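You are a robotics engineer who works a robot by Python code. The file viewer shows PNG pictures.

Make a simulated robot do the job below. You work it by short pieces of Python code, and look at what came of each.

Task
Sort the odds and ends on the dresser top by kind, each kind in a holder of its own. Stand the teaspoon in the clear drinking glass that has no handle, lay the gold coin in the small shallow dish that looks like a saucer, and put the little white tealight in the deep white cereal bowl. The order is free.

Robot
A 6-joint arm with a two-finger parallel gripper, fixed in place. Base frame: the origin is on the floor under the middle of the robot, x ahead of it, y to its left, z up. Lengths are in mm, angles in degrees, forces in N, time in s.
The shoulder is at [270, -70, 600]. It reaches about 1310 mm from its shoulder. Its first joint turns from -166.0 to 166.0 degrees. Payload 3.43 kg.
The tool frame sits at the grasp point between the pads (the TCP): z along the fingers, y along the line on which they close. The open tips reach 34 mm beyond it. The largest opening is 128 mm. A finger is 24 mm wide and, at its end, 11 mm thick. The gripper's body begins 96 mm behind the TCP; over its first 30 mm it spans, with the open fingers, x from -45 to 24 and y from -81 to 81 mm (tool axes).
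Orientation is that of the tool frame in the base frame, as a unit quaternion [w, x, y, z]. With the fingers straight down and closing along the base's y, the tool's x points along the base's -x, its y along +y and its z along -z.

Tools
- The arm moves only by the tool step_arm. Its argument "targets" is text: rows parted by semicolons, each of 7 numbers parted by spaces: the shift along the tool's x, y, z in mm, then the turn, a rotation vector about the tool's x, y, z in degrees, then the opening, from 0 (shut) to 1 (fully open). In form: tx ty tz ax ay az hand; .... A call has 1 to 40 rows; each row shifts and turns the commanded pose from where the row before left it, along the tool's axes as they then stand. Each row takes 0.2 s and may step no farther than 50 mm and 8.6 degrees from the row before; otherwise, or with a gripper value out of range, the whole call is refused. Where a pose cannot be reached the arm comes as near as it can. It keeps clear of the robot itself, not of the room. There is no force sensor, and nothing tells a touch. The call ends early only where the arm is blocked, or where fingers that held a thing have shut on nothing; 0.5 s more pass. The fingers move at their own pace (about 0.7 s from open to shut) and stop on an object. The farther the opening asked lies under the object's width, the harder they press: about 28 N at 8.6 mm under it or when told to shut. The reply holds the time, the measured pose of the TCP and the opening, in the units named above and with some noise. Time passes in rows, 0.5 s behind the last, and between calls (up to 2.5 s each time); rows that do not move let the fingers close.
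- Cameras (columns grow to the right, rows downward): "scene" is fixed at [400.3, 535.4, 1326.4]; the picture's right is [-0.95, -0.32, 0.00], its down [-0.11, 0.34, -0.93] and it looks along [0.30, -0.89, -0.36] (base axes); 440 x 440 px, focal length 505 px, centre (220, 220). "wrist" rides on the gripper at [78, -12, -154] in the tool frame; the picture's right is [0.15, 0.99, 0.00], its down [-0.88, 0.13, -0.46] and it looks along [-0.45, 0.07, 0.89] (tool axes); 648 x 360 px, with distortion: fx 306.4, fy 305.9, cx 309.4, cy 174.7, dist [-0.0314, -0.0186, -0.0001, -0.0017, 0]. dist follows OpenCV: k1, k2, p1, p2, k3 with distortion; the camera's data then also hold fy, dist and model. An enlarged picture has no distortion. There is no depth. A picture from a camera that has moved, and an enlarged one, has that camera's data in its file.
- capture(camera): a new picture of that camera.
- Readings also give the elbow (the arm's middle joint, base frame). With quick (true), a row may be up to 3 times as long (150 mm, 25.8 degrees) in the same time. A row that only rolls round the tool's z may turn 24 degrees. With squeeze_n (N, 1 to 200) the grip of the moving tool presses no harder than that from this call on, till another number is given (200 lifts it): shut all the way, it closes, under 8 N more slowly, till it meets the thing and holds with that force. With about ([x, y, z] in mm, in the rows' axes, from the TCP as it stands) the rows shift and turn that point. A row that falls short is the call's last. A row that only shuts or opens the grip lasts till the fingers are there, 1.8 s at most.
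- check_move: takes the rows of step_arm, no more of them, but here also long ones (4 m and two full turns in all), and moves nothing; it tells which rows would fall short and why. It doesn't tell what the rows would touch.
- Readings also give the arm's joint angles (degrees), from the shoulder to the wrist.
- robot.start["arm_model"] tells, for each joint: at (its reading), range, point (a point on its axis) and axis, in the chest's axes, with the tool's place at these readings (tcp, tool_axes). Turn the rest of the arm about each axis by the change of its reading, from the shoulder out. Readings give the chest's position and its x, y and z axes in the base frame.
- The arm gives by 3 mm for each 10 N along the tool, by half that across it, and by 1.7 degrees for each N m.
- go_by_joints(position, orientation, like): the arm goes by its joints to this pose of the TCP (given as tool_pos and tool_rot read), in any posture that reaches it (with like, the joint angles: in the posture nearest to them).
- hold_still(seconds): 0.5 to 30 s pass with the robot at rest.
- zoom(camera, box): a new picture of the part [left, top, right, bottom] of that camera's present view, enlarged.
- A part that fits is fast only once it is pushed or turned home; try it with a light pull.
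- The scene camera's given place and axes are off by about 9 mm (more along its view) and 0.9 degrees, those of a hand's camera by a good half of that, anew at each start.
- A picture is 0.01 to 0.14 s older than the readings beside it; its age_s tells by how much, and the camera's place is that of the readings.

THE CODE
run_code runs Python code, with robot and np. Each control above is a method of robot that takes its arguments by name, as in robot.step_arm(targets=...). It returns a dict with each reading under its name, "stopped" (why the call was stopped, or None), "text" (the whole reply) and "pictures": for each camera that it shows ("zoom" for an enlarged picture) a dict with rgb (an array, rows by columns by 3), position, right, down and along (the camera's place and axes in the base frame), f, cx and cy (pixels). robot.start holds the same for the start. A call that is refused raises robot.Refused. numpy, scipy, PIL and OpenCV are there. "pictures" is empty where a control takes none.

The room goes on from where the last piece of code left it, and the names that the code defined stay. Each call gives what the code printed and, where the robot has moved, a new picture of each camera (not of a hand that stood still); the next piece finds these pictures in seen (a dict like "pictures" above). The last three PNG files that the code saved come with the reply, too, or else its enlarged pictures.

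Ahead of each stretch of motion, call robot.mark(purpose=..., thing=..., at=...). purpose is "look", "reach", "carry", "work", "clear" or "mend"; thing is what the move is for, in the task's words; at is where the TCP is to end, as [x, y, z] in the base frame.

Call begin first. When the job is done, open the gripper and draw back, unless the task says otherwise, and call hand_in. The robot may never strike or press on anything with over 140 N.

Request:
begin()

```text
The code runs in /workdir/runs/start0.
clock: 0.0
tool_pos: [679.0, 74.5, 1152.6]
tool_rot: [-0.001, 0.0, 1.0, 0.0]
opening: 128.0
joint angles: [-19.4, -4.4, 0.0, 71.4, -0.1, 112.9, 19.4]
elbow: [269.6, -66.9, 1174.3]
chest position: [271.3, 0.1, 598.2]
chest axes: [[1.0, 0.0004, -0.0014], [-0.0004, 1.0, 0.0004], [0.0014, -0.0004, 1.0]]
at 0 s; pictures: scene, wrist
```

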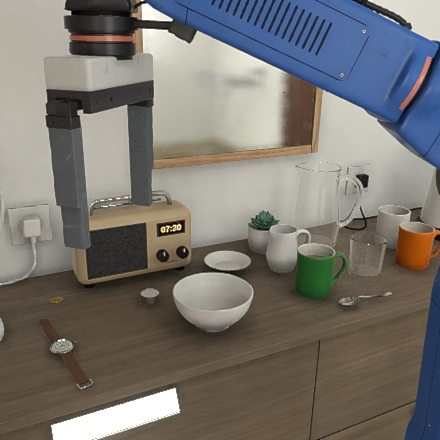

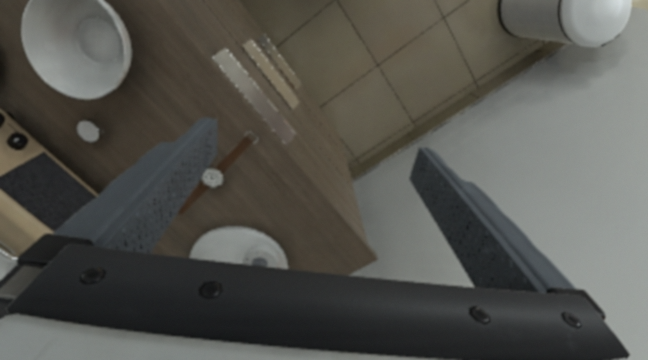

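```python
import numpy as np, cv2
from PIL import Image
s=robot.start
for k,v in s.items():
    if k!='pictures': print(k, v)
for k,p in s['pictures'].items():
    print(k,{a:b for a,b in p.items() if a!='rgb'})
z1=robot.zoom(camera='scene',box=[290,200,440,350])
z2=robot.zoom(camera='scene',box=[20,250,170,400])
z3=robot.zoom(camera='scene',box=[130,210,280,360])
for z in (z1,z2,z3):
    p=z['pictures']['zoom'];print(p['rgb'].shape,{a:b for a,b in p.items() if a!='rgb'})
```

```text
stopped None
text clock: 0.0
tool_pos: [679.0, 74.5, 1152.6]
tool_rot: [-0.001, 0.0, 1.0, 0.0]
opening: 128.0
joint angles: [-19.4, -4.4, 0.0, 71.4, -0.1, 112.9, 19.4]
elbow: [269.6, -66.9, 1174.3]
chest position: [271.3, 0.1, 598.2]
chest axes: [[1.0, 0.0004, -0.0014], [-0.0004, 1.0, 0.0004], [0.0014, -0.0004, 1.0]]
clock 0.0
tool_pos [679.0, 74.5, 1152.6]
tool_rot [-0.001, 0.0, 1.0, 0.0]
opening 128.0
joint angles [-19.4, -4.4, 0.0, 71.4, -0.1, 112.9, 19.4]
elbow [269.6, -66.9, 1174.3]
chest position [271.3, 0.1, 598.2]
chest axes [[1.0, 0.0004, -0.0014], [-0.0004, 1.0, 0.0004], [0.0014, -0.0004, 1.0]]
arm_model {'at': [-19.43, -4.38, 0.0, 71.39, -0.08, 112.89, 19.39], 'range': [[-164.0, 164.0], [-84.0, 118.0], [0.0, 0.0], [2.0, 147.0], [-164.0, 164.0], [-115.0, 115.0], [-172.0, 172.0]], 'point': [[-0.6, -69.8, -163.4], [-0.8, -69.7, 1.6], [-13.4, -74.0, 172.8], [-0.6, -69.1, 575.8], [118.1, -27.1, 678.2], [405.8, 74.5, 808.0], [406.1, 74.4, 738.0]], 'axis': [[0.0014, -0.0004, -1.0], [-0.3326, 0.9431, -0.0009], [0.0, 0.0, 0.0], [-0.3326, 0.9431, -0.0009], [0.8676, 0.3064, 0.3916], [-0.3321, 0.9432, -0.0021], [0.0034, -0.001, -1.0]], 'slides': [False, False, False, False, False, False, False], 'tcp': [406.7, 74.2, 557.0], 'tool_axes': [[-1.0, -0.0002, -0.0034], [-0.0002, 1.0, -0.001], [0.0034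, -0.001, -1.0]]}
scene {'position': array([ 400.3,  535.4, 1326.4]), 'right': array([-0.9483, -0.3172,  0.    ]), 'down': array([-0.1134,  0.339 , -0.9339]), 'along': array([ 0.2963, -0.8857, -0.3574]), 'f': 505.2, 'cx': 220.0, 'cy': 220.0, 'age_s': 0.126}
wrist {'position': array([ 601.9,   62.4, 1306.2]), 'right': array([-0.1466,  0.9892, -0.0018]), 'down': array([0.8804, 0.1313, 0.4558]), 'along': array([ 0.4511,  0.0653, -0.8901]), 'f': 306.4, 'cx': 309.4, 'cy': 174.7, 'fy': 305.9, 'dist': array([-0.0314, -0.0186, -0.0001, -0.0017,  0.    ]), 'model': 'radial', 'age_s': 0.045}
(440, 440, 3) {'position': array([ 400.3,  535.4, 1326.4]), 'right': array([-0.9483, -0.3172,  0.    ]), 'down': array([-0.1134,  0.339 , -0.9339]), 'along': array([ 0.2963, -0.8857, -0.3574]), 'f': 1482.0, 'cx': -205.3, 'cy': 58.7, 'age_s': 0.126}
(440, 440, 3) {'position': array([ 400.3,  535.4, 1326.4]), 'right': array([-0.9483, -0.3172,  0.    ]), 'down': array([-0.1134,  0.339 , -0.9339]), 'along': array([ 0.2963, -0.8857, -0.3574]), 'f': 1482.0, 'cx': 586.7, 'cy': -88.0, 'age_s': 0.126}
(440, 440, 3) {'position': array([ 400.3,  535.4, 1326.4]), 'right': array([-0.9483, -0.3172,  0.    ]), 'down': array([-0.1134,  0.339 , -0.9339]), 'along': array([ 0.2963, -0.8857, -0.3574]), 'f': 1482.0, 'cx': 264.0, 'cy': 29.3, 'age_s': 0.126}
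at 0 s; pictures: 002_zoom.png, 003_zoom.png, 004_zoom.png
```

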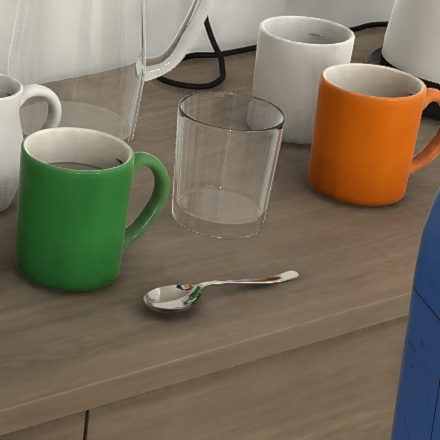

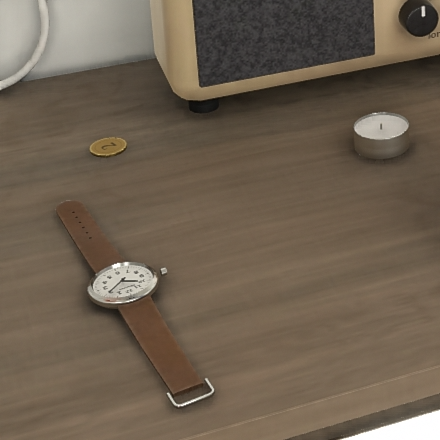

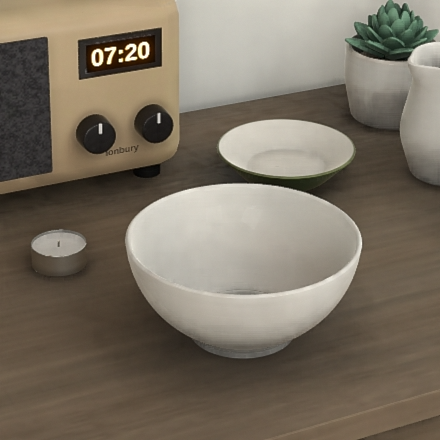

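```python
from scipy.spatial.transform import Rotation as Rot
def ray(p,u,v):
    if 'dist' in p and p.get('dist') is not None:
        K=np.array([[p['f'],0,p['cx']],[0,p.get('fy',p['f']),p['cy']],[0,0,1]])
        x,y=cv2.undistortPoints(np.array([[[u,v]]],float),K,np.array(p['dist'],float))[0,0]
    else:
        x=(u-p['cx'])/p['f'];y=(v-p['cy'])/p.get('fy',p['f'])
    d=np.array(p['along'])+x*np.array(p['right'])+y*np.array(p['down'])
    return np.array(p['position'],float),d/np.linalg.norm(d)
def onz(p,u,v,z):
    o,d=ray(p,u,v);return o+d*(z-o[2])/d[2]
def tri(*rs):
    A=np.zeros((3,3));b=np.zeros(3)
    for o,d in rs:
        M=np.eye(3)-np.outer(d,d);A+=M;b+=M@o
    X=np.linalg.solve(A,b)
    return X,[float(np.linalg.norm(np.cross(X-o,d))) for o,d in rs]
def proj(p,X):
    X=np.atleast_2d(np.array(X,float))-p['position']
    c=np.stack([X@p['right'],X@p['down'],X@p['along']],1)
    K=np.array([[p['f'],0,p['cx']],[0,p.get('fy',p['f']),p['cy']],[0,0,1]])
    d=np.array(p['dist'],float) if p.get('dist') is not None else np.zeros(5)
    return cv2.projectPoints(c,np.zeros(3),np.zeros(3),K,d)[0][:,0]
def zm(cam,box):
    return robot.zoom(camera=cam,box=[int(round(b)) for b in box])['pictures']['zoom']
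def save(p,name,k=1):
    im=Image.fromarray(p['rgb'] if isinstance(p,dict) else p)
    if k!=1: im=im.resize((int(im.width*k),int(im.height*k)),Image.BICUBIC)
    im.save(name)
S0=s['pictures']['scene'];W0=s['pictures']['wrist']
Z1,Z2,Z3=[z['pictures']['zoom'] for z in (z1,z2,z3)]
wz1=zm('wrist',[0,0,200,200]);wz2=zm('wrist',[160,90,360,290])
print(wz1['rgb'].shape,{a:b for a,b in wz1.items() if a!='rgb'})
save(wz1,'a.png');save(wz2,'b.png');save(S0,'c.png',2)
```

```text
(359, 648, 3) {'position': array([ 601.9,   62.4, 1306.2]), 'right': array([-0.1466,  0.9892, -0.0018]), 'down': array([0.8804, 0.1313, 0.4558]), 'along': array([ 0.4511,  0.0653, -0.8901]), 'f': 498.1, 'cx': 691.2, 'cy': 315.3, 'age_s': 0.045}
at 0 s; pictures: a.png, b.png, c.png
```

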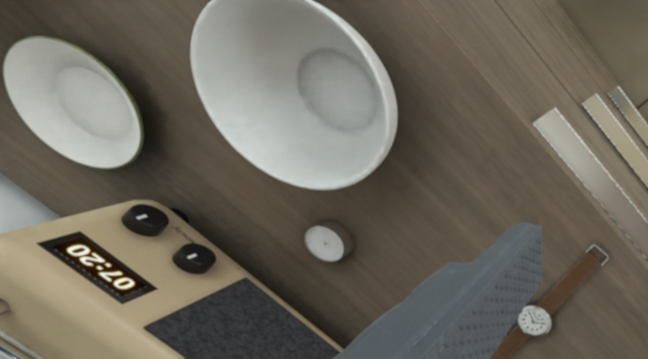

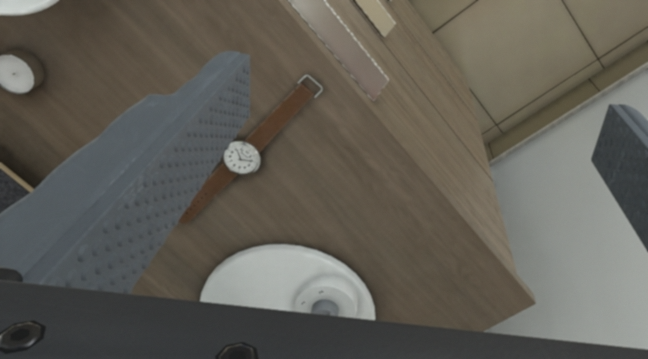

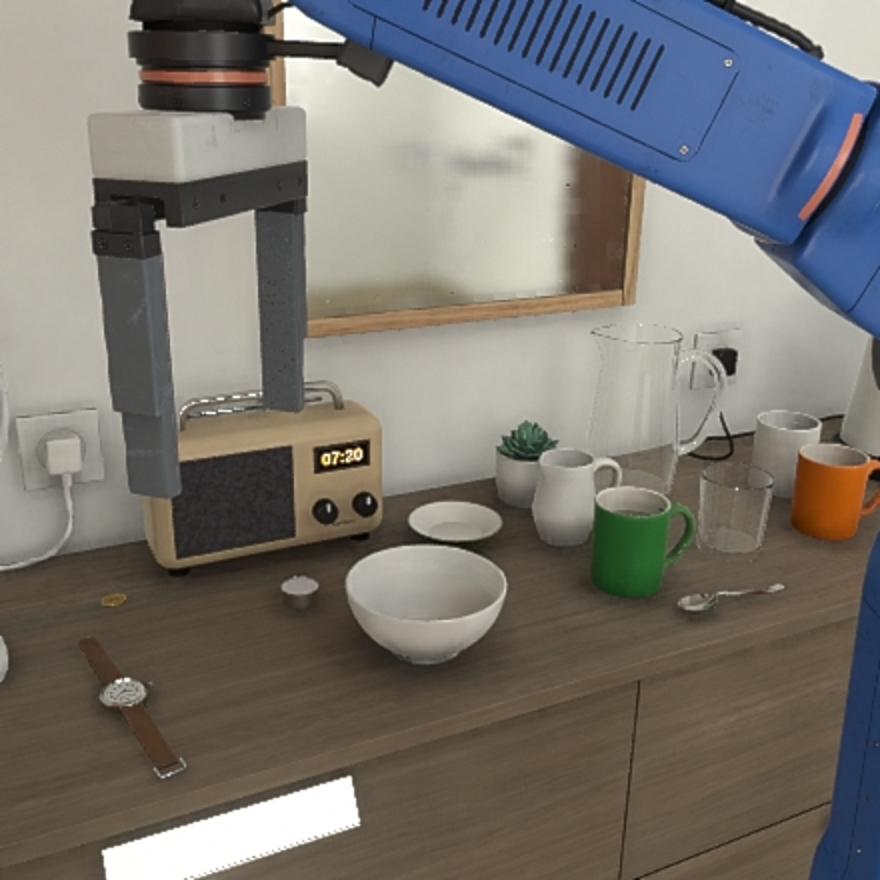

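```python
print('tealight wick',tri(ray(Z2,381,129),ray(wz1,325,243)))
print('watch',tri(ray(Z2,123,281),ray(wz2,241,157)))
print('buckle',tri(ray(Z2,194,400),ray(wz2,315,81)))
print('knob1',tri(ray(Z3,98,134),ray(wz1,190,258)))
print('knob2',tri(ray(Z3,157,125),ray(wz1,143,219)))
print('saucer',tri(ray(Z3,286,148),ray(wz1,73,102)))
print('bowl',tri(ray(Z3,244,238),ray(wz1,294,86)))
for z in (820,840,850,860):
    print(z,'coin',onz(Z2,108,147,z).round(),'spoon',onz(Z1,145,300,z).round(),onz(Z1,298,274,z).round(),'glass',onz(Z1,218,214,z).round())
```

```text
tealight wick (array([ 826.76700948, -289.59831357,  811.88459752]), [1.7687464675022158, 1.7687464675019813])
watch (array([886.47617409, -73.57611214, 814.40287103]), [3.273873080736771, 3.273873080736899])
buckle (array([796.12044037,  -4.88127167, 806.02180739]), [3.1839162775812855, 3.1839162775813077])
knob1 (array([ 844.58179805, -397.00856871,  848.69908568]), [0.8434500343126857, 0.8434500343125277])
knob2 (array([ 810.77760789, -431.61339286,  846.15905397]), [0.5250101144194264, 0.525010114419291])
saucer (array([ 720.49318134, -487.00487459,  815.96711731]), [3.2681712849516313, 3.268171284951486])
bowl (array([ 670.59926526, -246.91836297,  869.43134677]), [4.575750575200637, 4.575750575200811])
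820 coin [ 986. -195.  820.] spoon [ 454. -365.  820.] [ 357. -434.  820.] glass [ 415. -511.  820.]
840 coin [ 963. -167.  840.] spoon [ 452. -329.  840.] [ 359. -396.  840.] glass [ 415. -470.  840.]
850 coin [ 951. -152.  850.] spoon [ 451. -311.  850.] [ 360. -377.  850.] glass [ 414. -449.  850.]
860 coin [ 940. -138.  860.] spoon [ 449. -294.  860.] [ 360. -358.  860.] glass [ 414. -428.  860.]
at 0 s; pictures: none, as the robot has not moved
```

```python
rs=[robot.capture(camera='scene') for i in range(6)]
print(rs[0].keys(), rs[0]['text'])
za=zm('scene',[0,160,200,360]);save(za,'a.png',2)
zb=zm('scene',[325,260,400,335]);save(zb,'b.png',2)
zc=zm('scene',[330,215,405,290]);save(zc,'c.png',2)
am=s['arm_model']
CP=np.array(s['chest position']);CA=np.array(s['chest axes']).T
def fk(q,allp=False):
    T=np.eye(4);pts=[]
    for i in range(7):
        a=np.array(am['axis'][i]);p=np.array(am['point'][i])
        pts.append(CP+CA@(T[:3,:3]@p+T[:3,3]))
        if np.linalg.norm(a)<.5: continue
        R=Rot.from_rotvec(a/np.linalg.norm(a)*np.radians(q[i]-am['at'][i])).as_matrix()
        M=np.eye(4);M[:3,:3]=R;M[:3,3]=p-R@p;T=T@M
    P=CP+CA@(T[:3,:3]@np.array(am['tcp'])+T[:3,3]);R=CA@T[:3,:3]@np.array(am['tool_axes']).T
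    return (P,R,pts) if allp else (P,R)
print(fk(am['at'],True))
```

```text
dict_keys(['stopped', 'text', 'taken', 'pictures']) taken
(array([ 678.75012,   74.23988, 1154.6603 ]), array([[-1.00000468e+00, -6.01400000e-04,  2.00040000e-03],
       [-5.98640000e-04,  1.00000032e+00, -5.98640000e-04],
       [-2.00008000e-03, -5.99720000e-04, -1.00000516e+00]]), [array([270.49916, -69.63488, 434.77292]), array([270.53012, -69.60096, 599.77324]), array([258.17152, -73.97448, 770.98916]), array([ 271.53376,  -69.23056, 1173.9732 ]), array([ 390.36032,  -27.22404, 1276.22382]), array([ 678.2014 ,   74.43912, 1405.66168]), array([ 678.40344,   74.36724, 1335.66122])])
at 0 s; pictures: a.png, b.png, c.png
```

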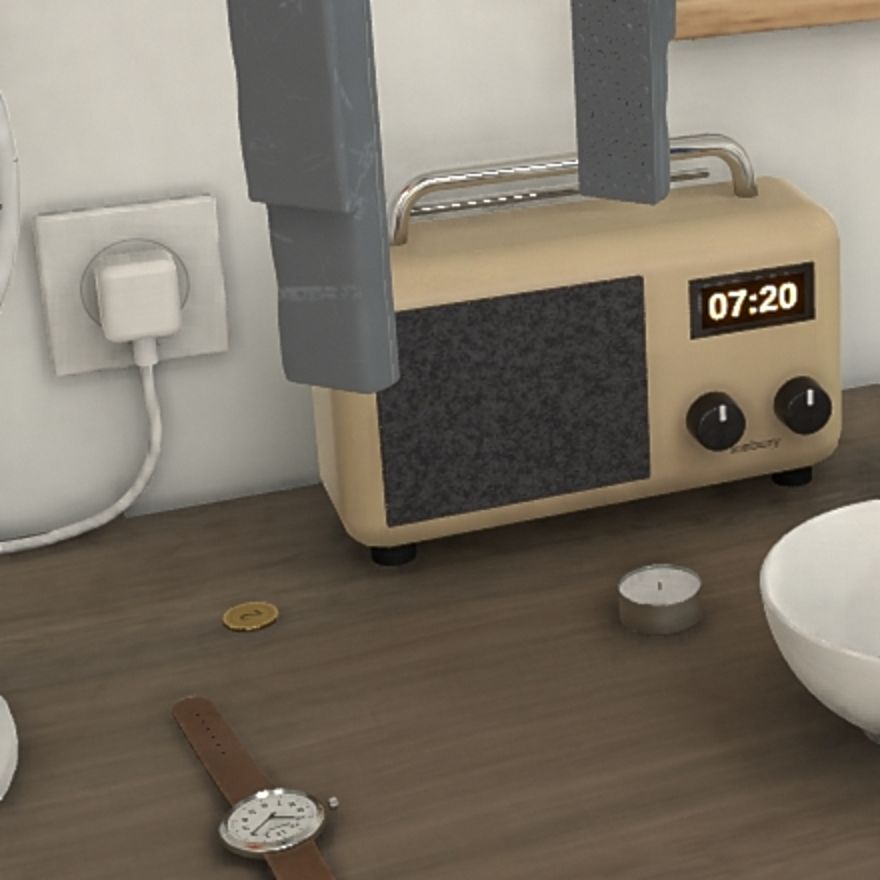

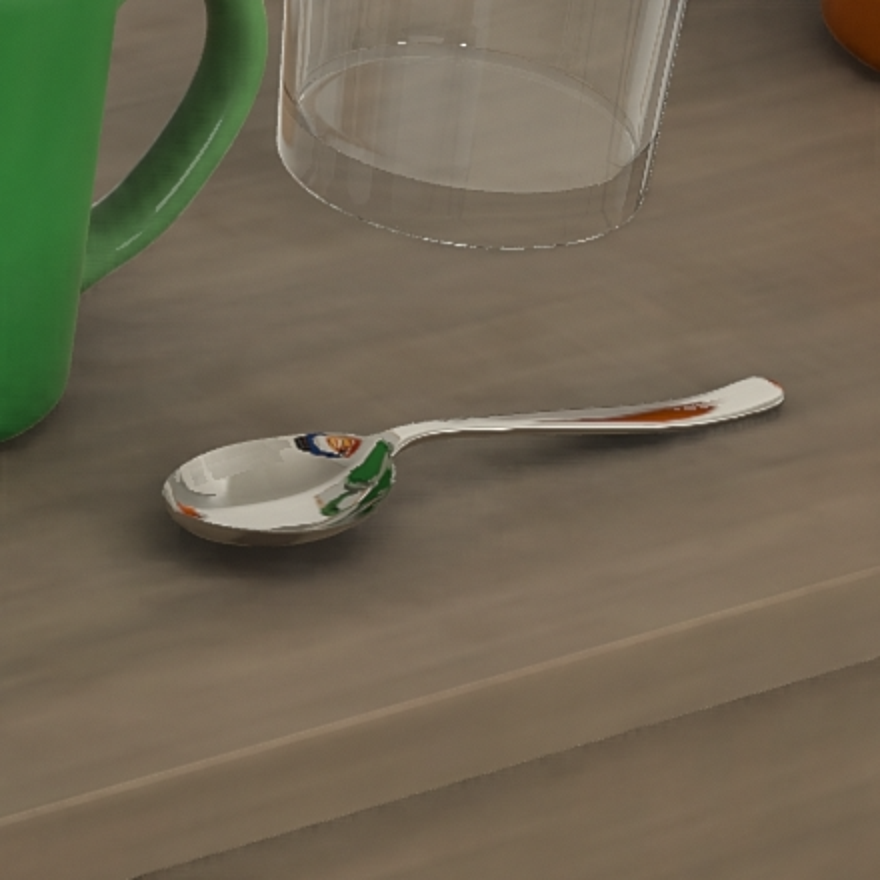

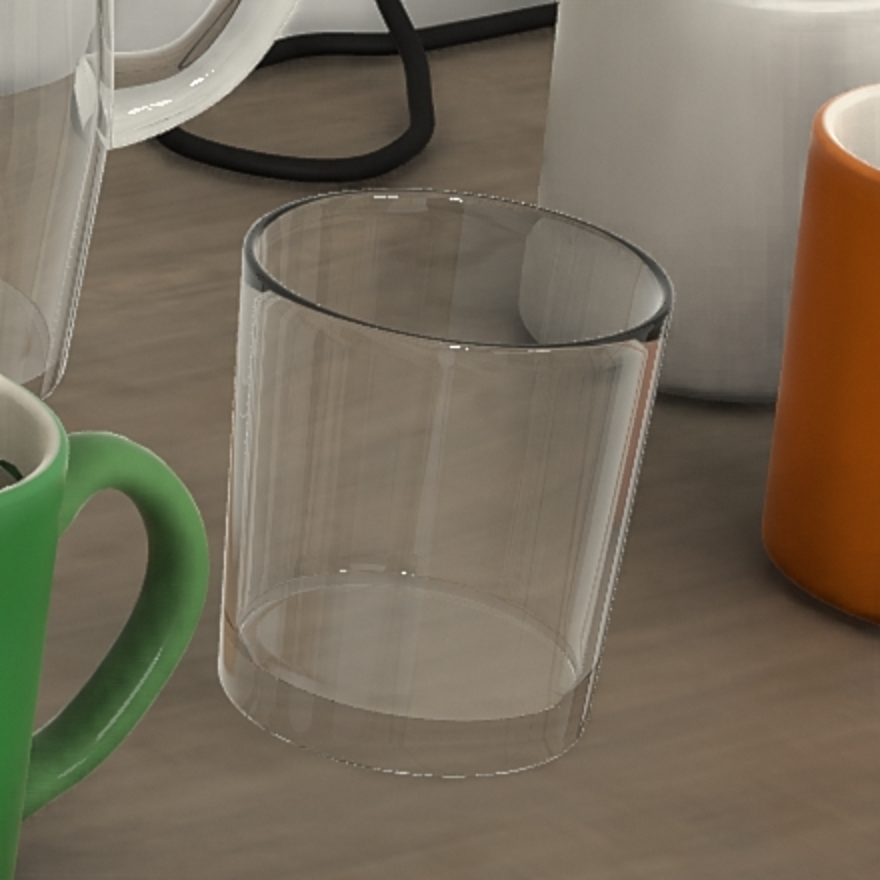

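```python
from scipy.spatial.transform import Slerp
from scipy.optimize import least_squares
def q2R(q): return Rot.from_quat([q[1],q[2],q[3],q[0]])
R0=Rot.from_matrix(np.diag([-1.,1,-1]))
def ori(yaw,pitch=0,roll=0):  # yaw about base z, then pitch about tool y (+: fingers point toward tool +x)
    return Rot.from_euler('z',yaw,degrees=True)*R0*Rot.from_euler('y',pitch,degrees=True)*Rot.from_euler('x',roll,degrees=True)
CMD=dict(p=np.array(s['tool_pos'],float),R=q2R(s['tool_rot']),o=128.)
LOG=[]
def plan(wps,v=40,w=7.5,blend=40,vend=None,acc=14):
    """wps: list of (pos,R,opening). Returns list of absolute poses, one per row."""
    P=[CMD['p']]+[np.array(a[0],float) for a in wps];Rs=[CMD['R']]+[a[1] for a in wps];O=[CMD['o']]+[a[2] for a in wps]
    L=[max(np.linalg.norm(P[i+1]-P[i]),np.degrees((Rs[i].inv()*Rs[i+1]).magnitude())*v/w,1e-3) for i in range(len(wps))]
    S=np.r_[0,np.cumsum(L)];sl=Slerp(S,Rot.concatenate(Rs));P=np.array(P)
    def lin(t):
        t=min(max(t,0),S[-1]);return np.array([np.interp(t,S,P[:,k]) for k in range(3)]),sl(t)
    def at(t):
        for i in range(1,len(S)-1):
            b=min(blend,L[i-1]/2,L[i]/2)
            if abs(t-S[i])<b:
                u=(t-S[i]+b)/(2*b);a=lin(S[i]-b+u*b);c=lin(S[i]+u*b)
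                return a[0]*(1-u)+c[0]*u,Slerp([0,1],Rot.concatenate([a[1],c[1]]))(u)
        return lin(t)
    g=np.linspace(0,S[-1],2001);m=(g[1:]+g[:-1])/2
    sp=np.minimum(v,np.minimum(np.sqrt(2*acc*m),np.sqrt(2*acc*(S[-1]-m))))
    T=np.r_[0,np.cumsum(np.diff(g)/sp)];n=max(1,int(np.ceil(T[-1])))
    ts=np.interp(np.arange(1,n+1)*T[-1]/n,T,g)
    return [(*at(t),float(np.interp(t,S,O))) for t in ts]
def rows(poses):
    p,R=CMD['p'],CMD['R'];out=[]
    for P,Q,o in poses:
        d=R.inv().apply(P-p);r=np.degrees((R.inv()*Q).as_rotvec())
        out.append(' '.join('%.3f'%x for x in (*d,*r))+' %.4f'%min(1,max(0,o/128)));p,R=P,Q
    return '; '.join(out)
def run(poses,**kw):
    r=robot.step_arm(targets=rows(poses),**kw)
    CMD.update(p=np.array(poses[-1][0],float),R=poses[-1][1],o=poses[-1][2])
    e=np.array(r['tool_pos'])-CMD['p'];er=np.degrees((q2R(r['tool_rot'])*CMD['R'].inv()).as_rotvec())
    print(len(poses),'rows; stopped',r['stopped'],'pos',r['tool_pos'],'err',e.round(1),er.round(2),'open',r['opening'],'q',r['joint angles'])
    if r['stopped']: print(r['text'])
    LOG.append((dict(CMD),r));return r
def chk(poses):
    r=robot.check_move(targets=rows(poses));print(r['text']);return r
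ps=plan([([822,-285,935],ori(-45),70)])
chk(ps)
robot.mark(purpose='reach',thing='little white tealight',at=[827,-290,838])
r=run(ps)
print(r['pictures'].keys())
```

```text
every row is in reach
14 rows; stopped None pos [823.5, -286.0, 938.3] err [ 1.5 -1.   3.3] [-0.03 -0.36  0.08] open 71.2 q [21.3, 5.6, 0.0, 86.5, 0.1, 87.4, 23.6]
dict_keys([])
at 4 s; pictures: scene, wrist
```

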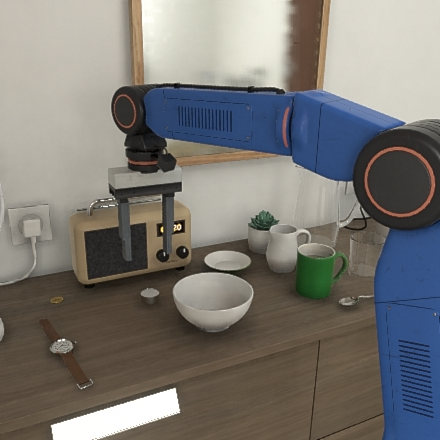

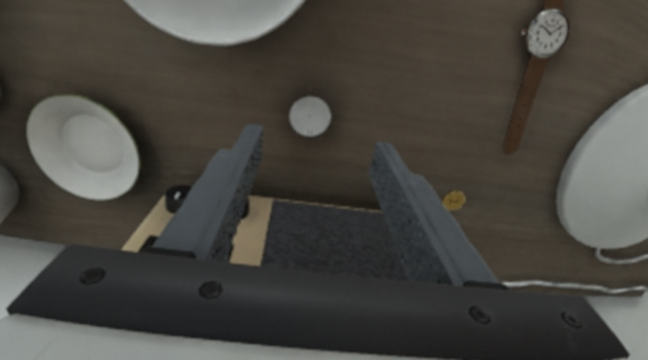

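```python
print(r['text'])
W1=seen['wrist'];S1=seen['scene']
print(W1['position'],W1['along'],W1['right'])
for i in range(5):
    p=robot.capture(camera='wrist')['pictures']['wrist'];print(p['position'],p['along'],p['right'])
print(fk(r['joint angles'])[0])
w1a=zm('wrist',[220,80,420,191]);save(w1a,'a.png',2)
w1b=zm('wrist',[280,10,648,225]);save(w1b,'b.png',2)
s1a=zm('scene',[100,215,200,315]);save(s1a,'c.png',2)
```

```text
clock: 4.1
tool_pos: [823.5, -286.0, 938.3]
tool_rot: [0.003, 0.382, 0.924, 0.001]
opening: 71.2
joint angles: [21.3, 5.6, 0.0, 86.5, 0.1, 87.4, 23.6]
elbow: [367.7, -107.7, 1163.2]
joints allow a turn about the tool's z of: [140.0, -190.0]
chest position: [271.5, -0.4, 598.2]
chest axes: [[1.0, 0.0, -0.0016], [0.0, 1.0, 0.0012], [0.0016, -0.0012, 1.0]]
[ 758.5 -239.3 1089.8] [ 0.3731 -0.2702 -0.8876] [0.595  0.8038 0.0054]
[ 758.5 -239.3 1089.8] [ 0.3731 -0.2702 -0.8876] [0.595  0.8038 0.0054]
[ 758.5 -239.3 1089.8] [ 0.3731 -0.2702 -0.8876] [0.595  0.8038 0.0054]
[ 758.5 -239.3 1089.8] [ 0.3731 -0.2702 -0.8876] [0.595  0.8038 0.0054]
[ 758.5 -239.3 1089.8] [ 0.3731 -0.2702 -0.8876] [0.595  0.8038 0.0054]
[ 758.5 -239.3 1089.8] [ 0.3731 -0.2702 -0.8876] [0.595  0.8038 0.0054]
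[ 821.98791583 -283.92188801  941.04502613]
at 4 s; pictures: a.png, b.png, c.png
```

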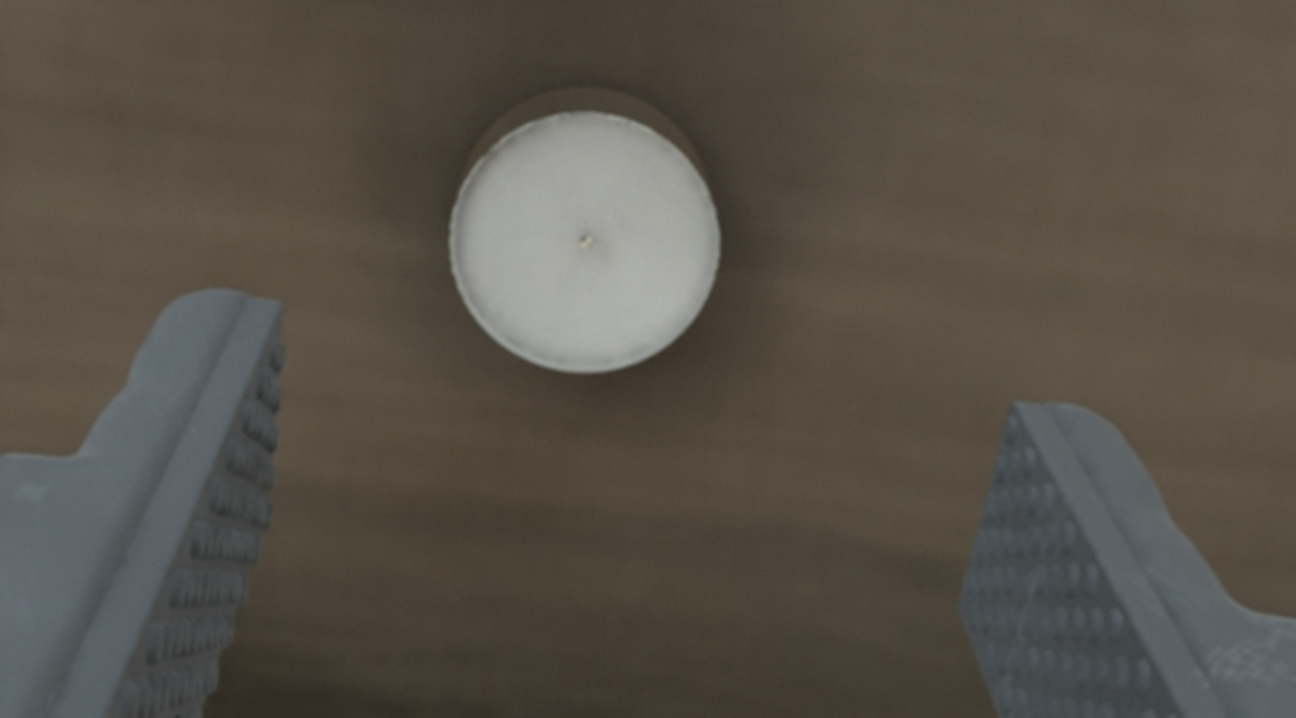

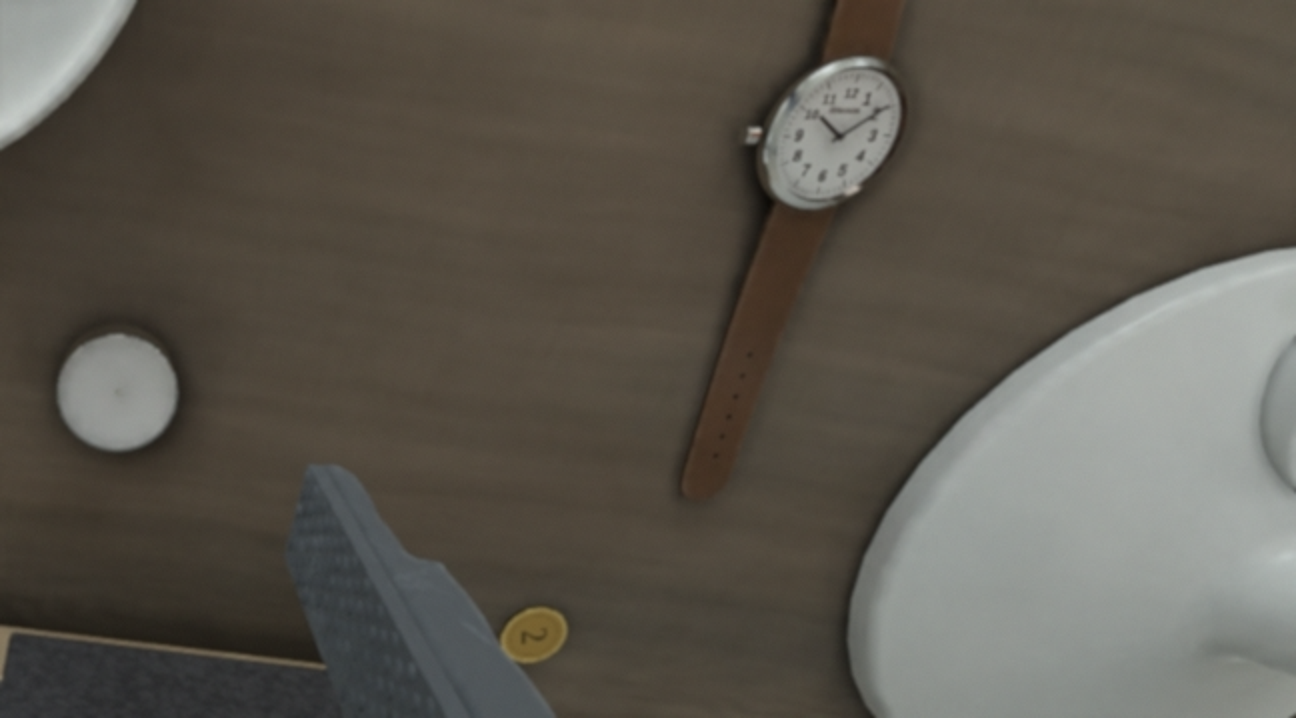

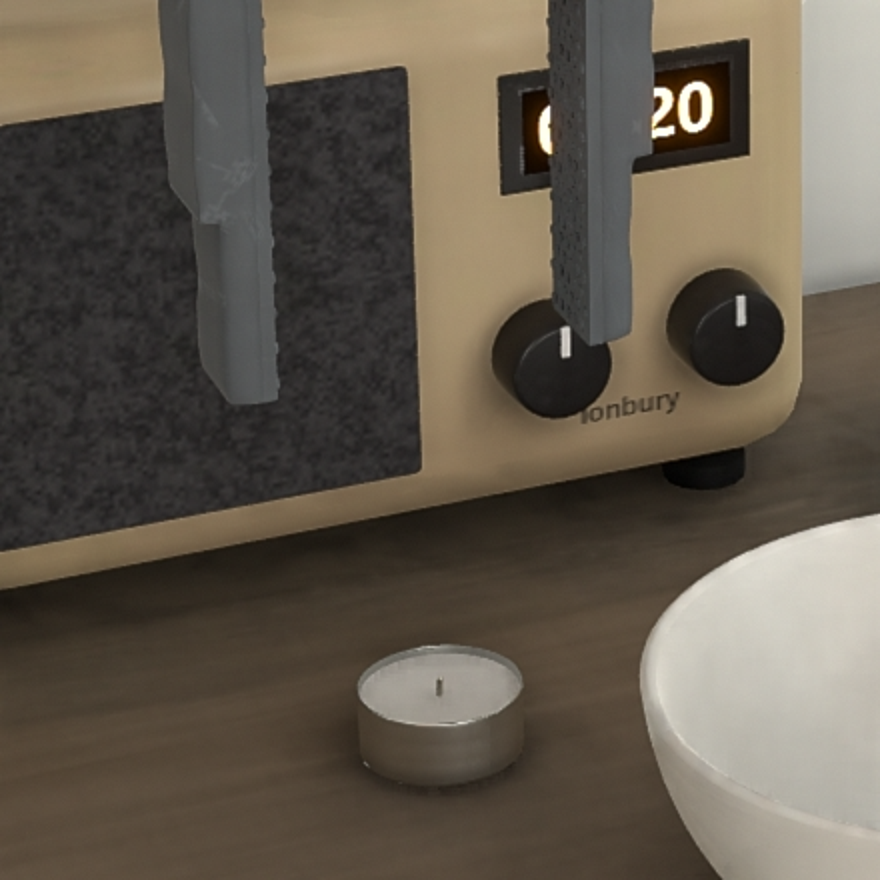

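```python
def camR(p):
    M=np.stack([p['right'],p['down'],p['along']],1);return Rot.from_matrix(M)
Rt0=q2R(s['tool_rot'])
MR=Rt0.inv()*camR(W0);MP=Rt0.inv().apply(W0['position']-np.array(s['tool_pos']));print(MP,MR.as_matrix().T)
def toolof(p):
    R=camR(p)*MR.inv();return p['position']-R.apply(MP),R
print(toolof(W1)[0],np.degrees((toolof(W1)[1]*CMD['R'].inv()).as_rotvec()))
def h(u,k=2): return (u+0.5)/k-0.5
print('wick W0-W1',tri(ray(wz1,325,243),ray(w1a,585/2,241/2)))
print('wick S-W1',tri(ray(s1a,439/2,694/2),ray(w1a,585/2,241/2)))
print('watch W0-W1',tri(ray(wz2,241,159),ray(w1b,838/2,136/2)))
print('watch S-W1',tri(ray(Z2,123,281),ray(w1b,838/2,136/2)))
print('coin S-W1',tri(ray(Z2,108,146),ray(w1b,534/2,635/2)))
T1=toolof(W1)
for X in ([12,-35,34],[12,35,34],[-12,35,34],[-12,-35,34]):
    Xw=T1[0]+T1[1].apply(X);print(X,proj(w1a,Xw)*2,proj(s1a,Xw)*2)
w1c=zm('wrist',[0,80,240,215]);save(w1c,'a.png',2)
s1b=zm('scene',[25,310,110,395]);save(s1b,'b.png',2)
save(wz2,'c.png',2)
```

```text
[  77.40704549  -12.1        -153.44549295] [[ 0.14660789  0.98919254  0.00206281]
 [-0.87944006  0.13129565 -0.45754414]
 [-0.45287008  0.06526546  0.88918452]]
[ 822.94693133 -284.80910489  936.63572736] [ 0.22594242 -0.41445417  0.05866699]
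wick W0-W1 (array([ 824.47866378, -286.45728195,  816.53218708]), [1.5301447534589883, 1.530144753458921])
wick S-W1 (array([ 826.775127  , -286.32809526,  814.00735713]), [0.20813427332326528, 0.2081342733232012])
watch W0-W1 (array([889.04992434, -75.58605063, 810.22114291]), [1.1564792380552917, 1.156479238055154])
watch S-W1 (array([890.6590683 , -75.75009514, 812.42245449]), [1.2887041920630324, 1.288704192063153])
coin S-W1 (array([1001.56328698, -216.0331621 ,  805.98616669]), [0.9734163112046906, 0.9734163112048316])
[12, -35, 34] [[255.6055192  298.14291598]] [[596.18563956 345.37567768]]
[12, 35, 34] [[945.61612514 395.95835996]] [[297.87082338 402.94005398]]
[-12, 35, 34] [[893.66216188 604.50656097]] [[265.29132372 361.33669023]]
[-12, -35, 34] [[238.96248038 516.49352394]] [[558.72584158 306.08533721]]
at 4 s; pictures: a.png, b.png, c.png
```

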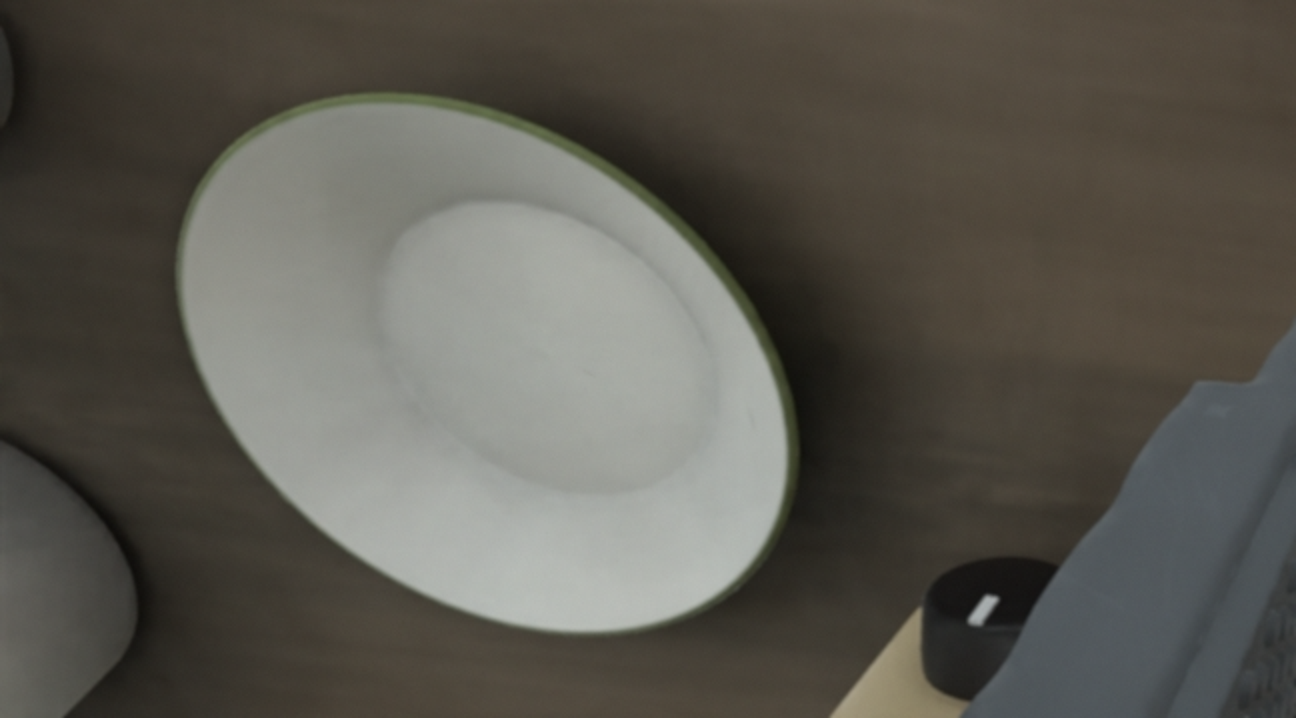

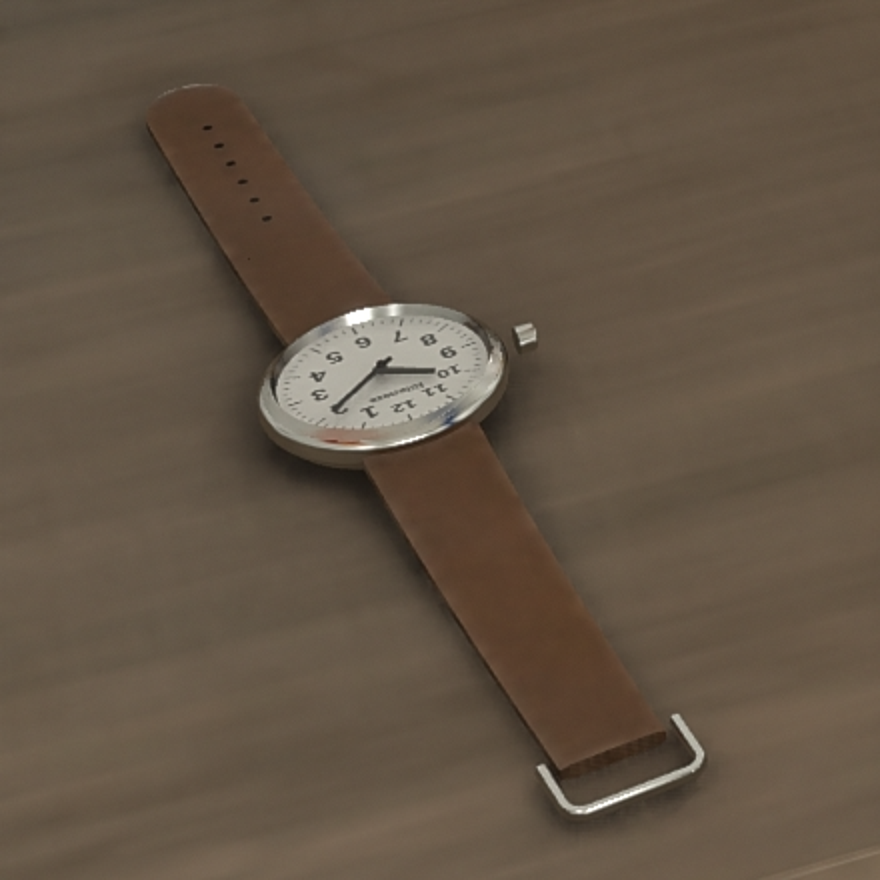

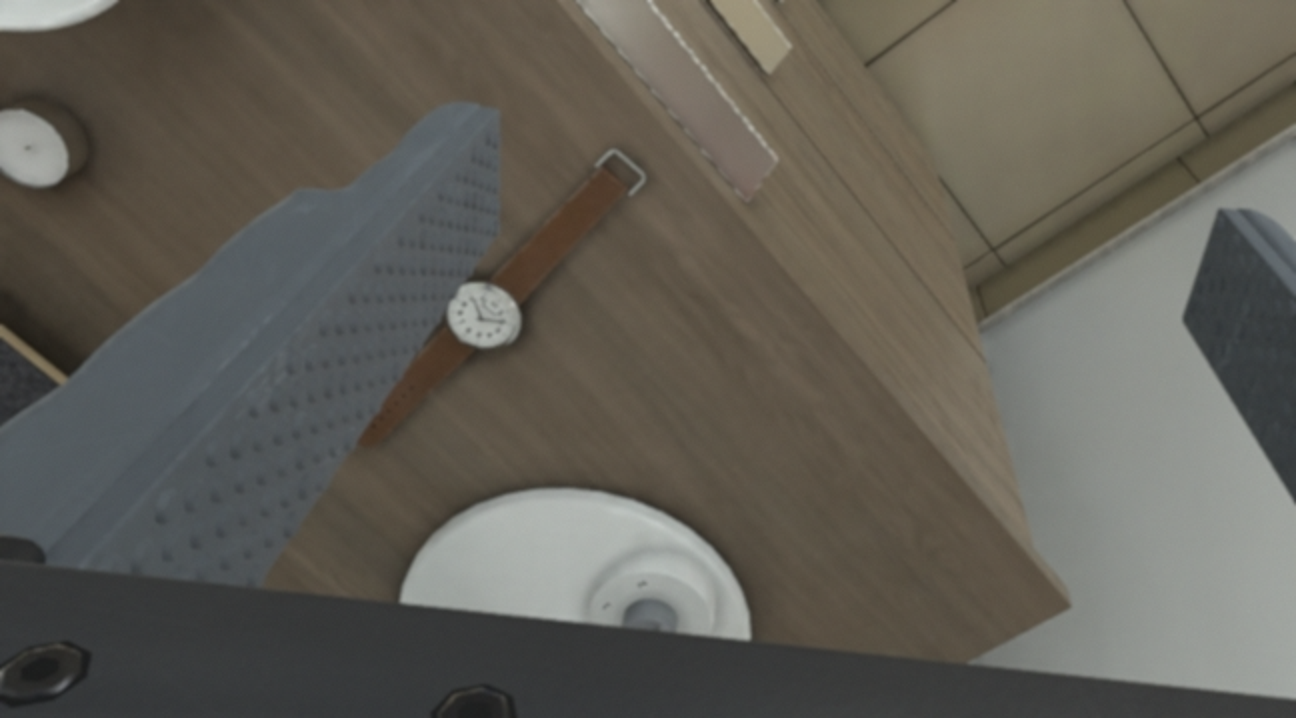

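```python
# observations: (view id, picture, u, v, point name or tool-frame corner)
OBS=[];TIPS=[]
def ob(view,p,name,u,v,k=2,sig=0.7): OBS.append((view,p,name,u/k,v/k,sig))
def tip(view,p,stop,sx,sy,u,v,k=2,sig=1.0): TIPS.append((view,p,stop,sx,sy,u/k,v/k,sig))
STOP={0:(toolof(W0),128.),1:(toolof(W1),70.6)}
ob(0,wz2,'wick',30,148);ob(0,wz1,'wick',325.5,243.5,1);ob(1,w1a,'wick',585,239);ob('S',s1a,'wick',439,695)
ob(0,wz2,'watch',481,318);ob(1,w1b,'watch',838,136);ob('S',s1b,'watch',381,367)
ob(1,w1b,'hole1',716,456);ob('S',s1b,'hole1',207,128)
ob(1,w1b,'hole6',750,355);ob('S',s1b,'hole6',267,218)
ob(1,w1b,'crown',752,135);ob('S',s1b,'crown',526,337)
ob(0,wz2,'b1',614,150);ob('S',s1b,'b1',702,764);ob(0,wz2,'b2',644,177);ob('S',s1b,'b2',572,812)
ob(1,w1b,'coin',534,635);ob('S',za,'coin',250,615)
ob(0,wz1,'k2',142,217,1);ob(1,w1c,'k2',984,610);ob('S',s1a,'k2',741,311)
ob(0,wz1,'k1',192,257,1);ob('S',s1a,'k1',565,342)
tip(0,wz2,0,1,-1,499,109);tip(0,wz2,0,-1,-1,500,233);tip(0,wz2,0,1,1,1220,210);tip(0,wz2,0,-1,1,1183,319)
tip(1,w1a,1,1,-1,281,301);tip(1,w1a,1,1,1,1013,403);tip(1,w1a,1,-1,1,960,607,sig=2)
tip('S',s1a,1,1,1,277,401);tip('S',s1a,1,1,-1,590,345);tip('S',s1a,1,-1,-1,555,309,sig=2)
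tip('S',za,0,1,-1,655,204);tip('S',za,0,-1,-1,580,194)
def corr(p,x,dp=None):
    """picture with corrected pose. x: 6-vector in the camera frame; dp: world correction of the tool at that stop"""
    R=camR(p);q=dict(p);pos=p['position']+R.apply(x[:3]);R2=R*Rot.from_rotvec(np.radians(x[3:6]))
    if dp is not None:
        t=toolof(p)[0];D=Rot.from_rotvec(np.radians(dp[3:]));pos=t+dp[:3]+D.apply(pos-t);R2=D*R2
    M=R2.as_matrix();q.update(position=pos,right=M[:,0],down=M[:,1],along=M[:,2]);return q
def ba(verbose=True):
    global XW,XS,DP,PT
    names=sorted({o[2] for o in OBS});st=sorted(STOP)
    X0=[tri(*[ray(o[1],o[3],o[4]) for o in OBS if o[2]==n])[0] for n in names]
    def un(x):
        n=len(st);return x[:6],x[6:12],x[12:15],{k:x[15+7*i:22+7*i] for i,k in enumerate(st)},{m:x[15+7*n+3*i:18+7*n+3*i] for i,m in enumerate(names)}
    def f(x):
        xw,xs,g,dp,pt=un(x);res=[xw/[3,3,3,.35,.35,.35],xs/[5,5,9,.6,.6,.6],g/[1,1.5,.5]]
        for k in st: res.append(dp[k]/[.5,.5,.5,.12,.12,.12,.5])
        cp=lambda v,p: corr(p,xs) if v=='S' else corr(p,xw,dp[v][:6])
        for v,p,n,u,w,sg in OBS: res.append((proj(cp(v,p),pt[n])[0]-[u,w])/sg)
        for v,p,k,sx,sy,u,w,sg in TIPS:
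            (t,R),o=STOP[k];X=t+dp[k][:3]+(Rot.from_rotvec(np.radians(dp[k][3:6]))*R).apply([sx*(11.5+g[0]),sy*((o+dp[k][6])/2+g[1]),34+g[2]])
            res.append((proj(cp(v,p),X)[0]-[u,w])/sg)
        return np.concatenate(res)
    sol=least_squares(f,np.r_[np.zeros(15+7*len(st)),np.ravel(X0)])
    XW,XS,g,DP,PT=un(sol.x);sd=un(np.sqrt(np.diag(np.linalg.inv(sol.jac.T@sol.jac))))
    np.set_printoptions(suppress=True,precision=2,linewidth=160)
    print('cost',sol.cost,'XW',XW,sd[0],'XS',XS,'g',g)
    for k in st: print(k,DP[k])
    for n in names: print(n,PT[n],sd[4][n])
    if verbose: print(sol.fun[15+7*len(st):].round(1))
ba()
```

```text
cost 9.980012358256324 XW [-4.75 -1.14  2.99 -0.14 -0.03  0.26] [0.52 0.7  0.98 0.19 0.14 0.1 ] XS [-0.21  4.71  2.48  0.37  0.1  -0.82] g [ 0.18  1.22 -0.13]
0 [-0.02  0.02  0.07  0.05 -0.01 -0.02 -0.05]
1 [ 0.02 -0.03 -0.02 -0.01 -0.01  0.01  0.12]
b1 [790.12 -18.5  801.46] [1.12 0.98 1.77]
b2 [802.7   -3.09 800.91] [1.18 0.97 1.81]
coin [1000.57 -221.19  801.46] [1.41 0.98 1.48]
crown [874.24 -99.23 806.16] [0.95 0.85 1.17]
hole1 [ 968.81 -140.09  802.72] [1.2 0.9 1.3]
hole6 [ 940.67 -119.1   802.72] [1.12 0.88 1.26]
k1 [ 832.84 -381.74  862.59] [1.2  2.08 1.56]
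k2 [ 799.25 -414.53  862.52] [0.74 1.27 1.28]
watch [889.14 -80.42 808.67] [1.   0.85 1.21]
wick [ 824.15 -290.32  812.66] [0.72 0.67 1.03]
[-0.3 -0.4  0.8  0.2  0.3  0.3  0.7 -0.1 -0.1  0.7  0.8  0.7  0.7  0.5 -0.2 -0.3 -0.1 -0.1 -0.2 -0.2 -0.1 -0.1 -0.7 -0.7 -0.5 -0.3 -0.1 -0.5 -0.2 -0.   0.1
  0.3  0.1  0.   0.1  0.1  0.1  0.1  0.   0.2 -0.2 -0.1 -0.1  0.1 -0.1 -0.3 -0.2 -0.  -0.1  0.2 -1.  -1.  -0.4 -0.9 -0.6  0.3  0.5  0.7  0.4 -0.2 -0.1  0.3
 -0.3 -0.1  0.1  0.2 -0.2 -0.5  0.1  0.  -0.1  0.2]
at 4 s; pictures: none, as the robot has not moved
```

```python
cS=lambda p:corr(p,XS);cW=lambda p:corr(p,XW)
def circ(views,x0,z=None):
    def f(x):
        zz=x[3] if z is None else z;o=[]
        for p,pts,k in views:
            for u,v in pts: o.append(np.linalg.norm(onz(p,u/k,v/k,zz)[:2]-x[:2])-x[2])
        return o
    so=least_squares(f,x0 if z is None else x0[:3]);return so.x,np.abs(so.fun).max().round(1)
print('tealight',circ([(cW(w1a),[(449,243),(721,243),(585,111),(585,374)],2),(cS(s1a),[(357,690),(524,682),(445,644),(440,727)],2)],[824,-290,19,815]))
print('saucer',circ([(cW(w1c),[(176,270),(385,93),(799,452),(585,635)],2),(cS(Z3),[(217,147),(356,150),(286,118),(286,180)],1),(cW(wz1),[(3,72),(40,35),(144,132),(107,169)],1)],[720,-490,50,820]))
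print('saucer floor',circ([(cW(w1c),[(382,295),(495,200),(715,395),(598,494)],2),(cW(wz1),[(58,87),(79,66),(131,118),(110,138)],1),(cS(Z3),[(286,149)],1)],[720,-490,30,805]))
print('bowl',circ([(cS(Z3),[(125,240),(363,238),(244,183),(244,297)],1),(cW(wz1),[(190,50),(398,116),(325,190)],1),(cW(W1),[(215,45),(126,1),(303,1)],1)],[670,-250,75,870]))
for z in (805,810,815): print('bowl floor',z,circ([(cW(wz1),[(298,80),(328,47),(347,130),(376,98)],1)],[670,-250,30],z))
print('glass rim',[ (z,circ([(cS(zc),[(243,255),(400,187),(675,297),(520,349)],2)],[415,-550,40],z)) for z in (880,885,890,895)])
print('glass base',circ([(cS(zc),[(219,675),(450,777),(585,728),(300,742)],2)],[415,-550,40],800))
print('glass floor',[ (z,circ([(cS(zc),[(226,622),(460,720),(594,672),(300,688)],2)],[415,-550,40],z)) for z in (808,812,816)])
```

```text
tealight (array([ 824.17, -290.6 ,   19.42,  815.17]), np.float64(0.5))
saucer (array([ 718.74, -481.9 ,   55.36,  821.6 ]), np.float64(2.3))
saucer floor (array([ 718.18, -480.53,   30.56,  806.5 ]), np.float64(1.3))
bowl (array([ 673.61, -251.91,   76.03,  868.49]), np.float64(3.5))
bowl floor 805 (array([ 674.01, -258.17,   34.28]), np.float64(0.3))
bowl floor 810 (array([ 673.3 , -255.  ,   33.93]), np.float64(0.3))
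bowl floor 815 (array([ 672.59, -251.83,   33.59]), np.float64(0.3))
glass rim [(880, (array([ 414.64, -593.15,   41.17]), np.float64(0.1))), (885, (array([ 414.48, -580.36,   40.7 ]), np.float64(0.1))), (890, (array([ 414.32, -567.57,   40.24]), np.float64(0.1))), (895, (array([ 414.16, -554.79,   39.77]), np.float64(0.1)))]
glass base (array([ 413.98, -565.53,   34.9 ]), np.float64(1.0))
glass floor [(808, (array([ 414.32, -573.52,   35.22]), np.float64(0.0))), (812, (array([ 414.21, -564.88,   34.94]), np.float64(0.0))), (816, (array([ 414.11, -556.24,   34.67]), np.float64(0.0)))]
at 4 s; pictures: none, as the robot has not moved
```

```python
robot.mark(purpose='reach',thing='little white tealight',at=[824,-290.5,839])
g=np.array([823.5,-290.6,837.5])
ps=plan([(g,ori(-45),60)],v=30,acc=10)
ps.append((g,ori(-45),0))
r=run(ps,squeeze_n=15)
```

```text
8 rows; stopped None pos [824.8, -289.3, 839.4] err [1.3 1.3 1.9] [-0.11  0.04 -0.03] open 36.8 q [21.7, 6.6, 0.0, 96.8, -0.1, 76.5, 23.3]
at 8 s; pictures: scene, wrist
```

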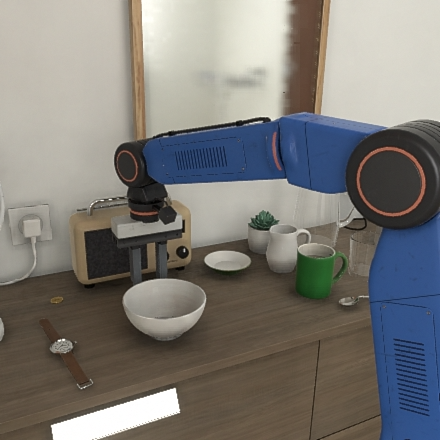

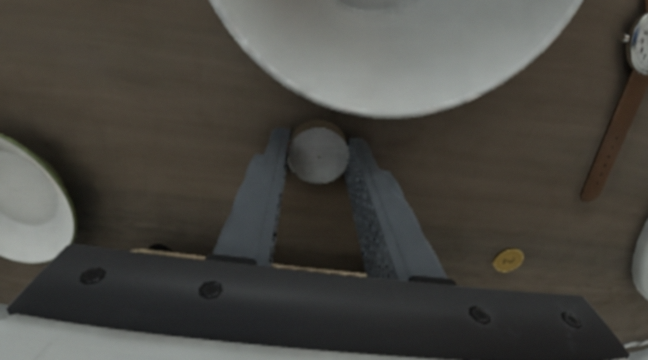

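```python
W2=seen['wrist'];S2=seen['scene']
print(toolof(W2)[0])
s2a=zm('scene',[110,240,220,350]);save(s2a,'a.png',2)
save(W2,'b.png',2)
d=np.abs(S2['rgb'].astype(int)-S1['rgb'].astype(int)).max(2)
save(np.clip(d*4,0,255).astype(np.uint8),'c.png',2)
```

```text
[ 824.26 -291.03  839.91]
at 8 s; pictures: a.png, b.png, c.png
```

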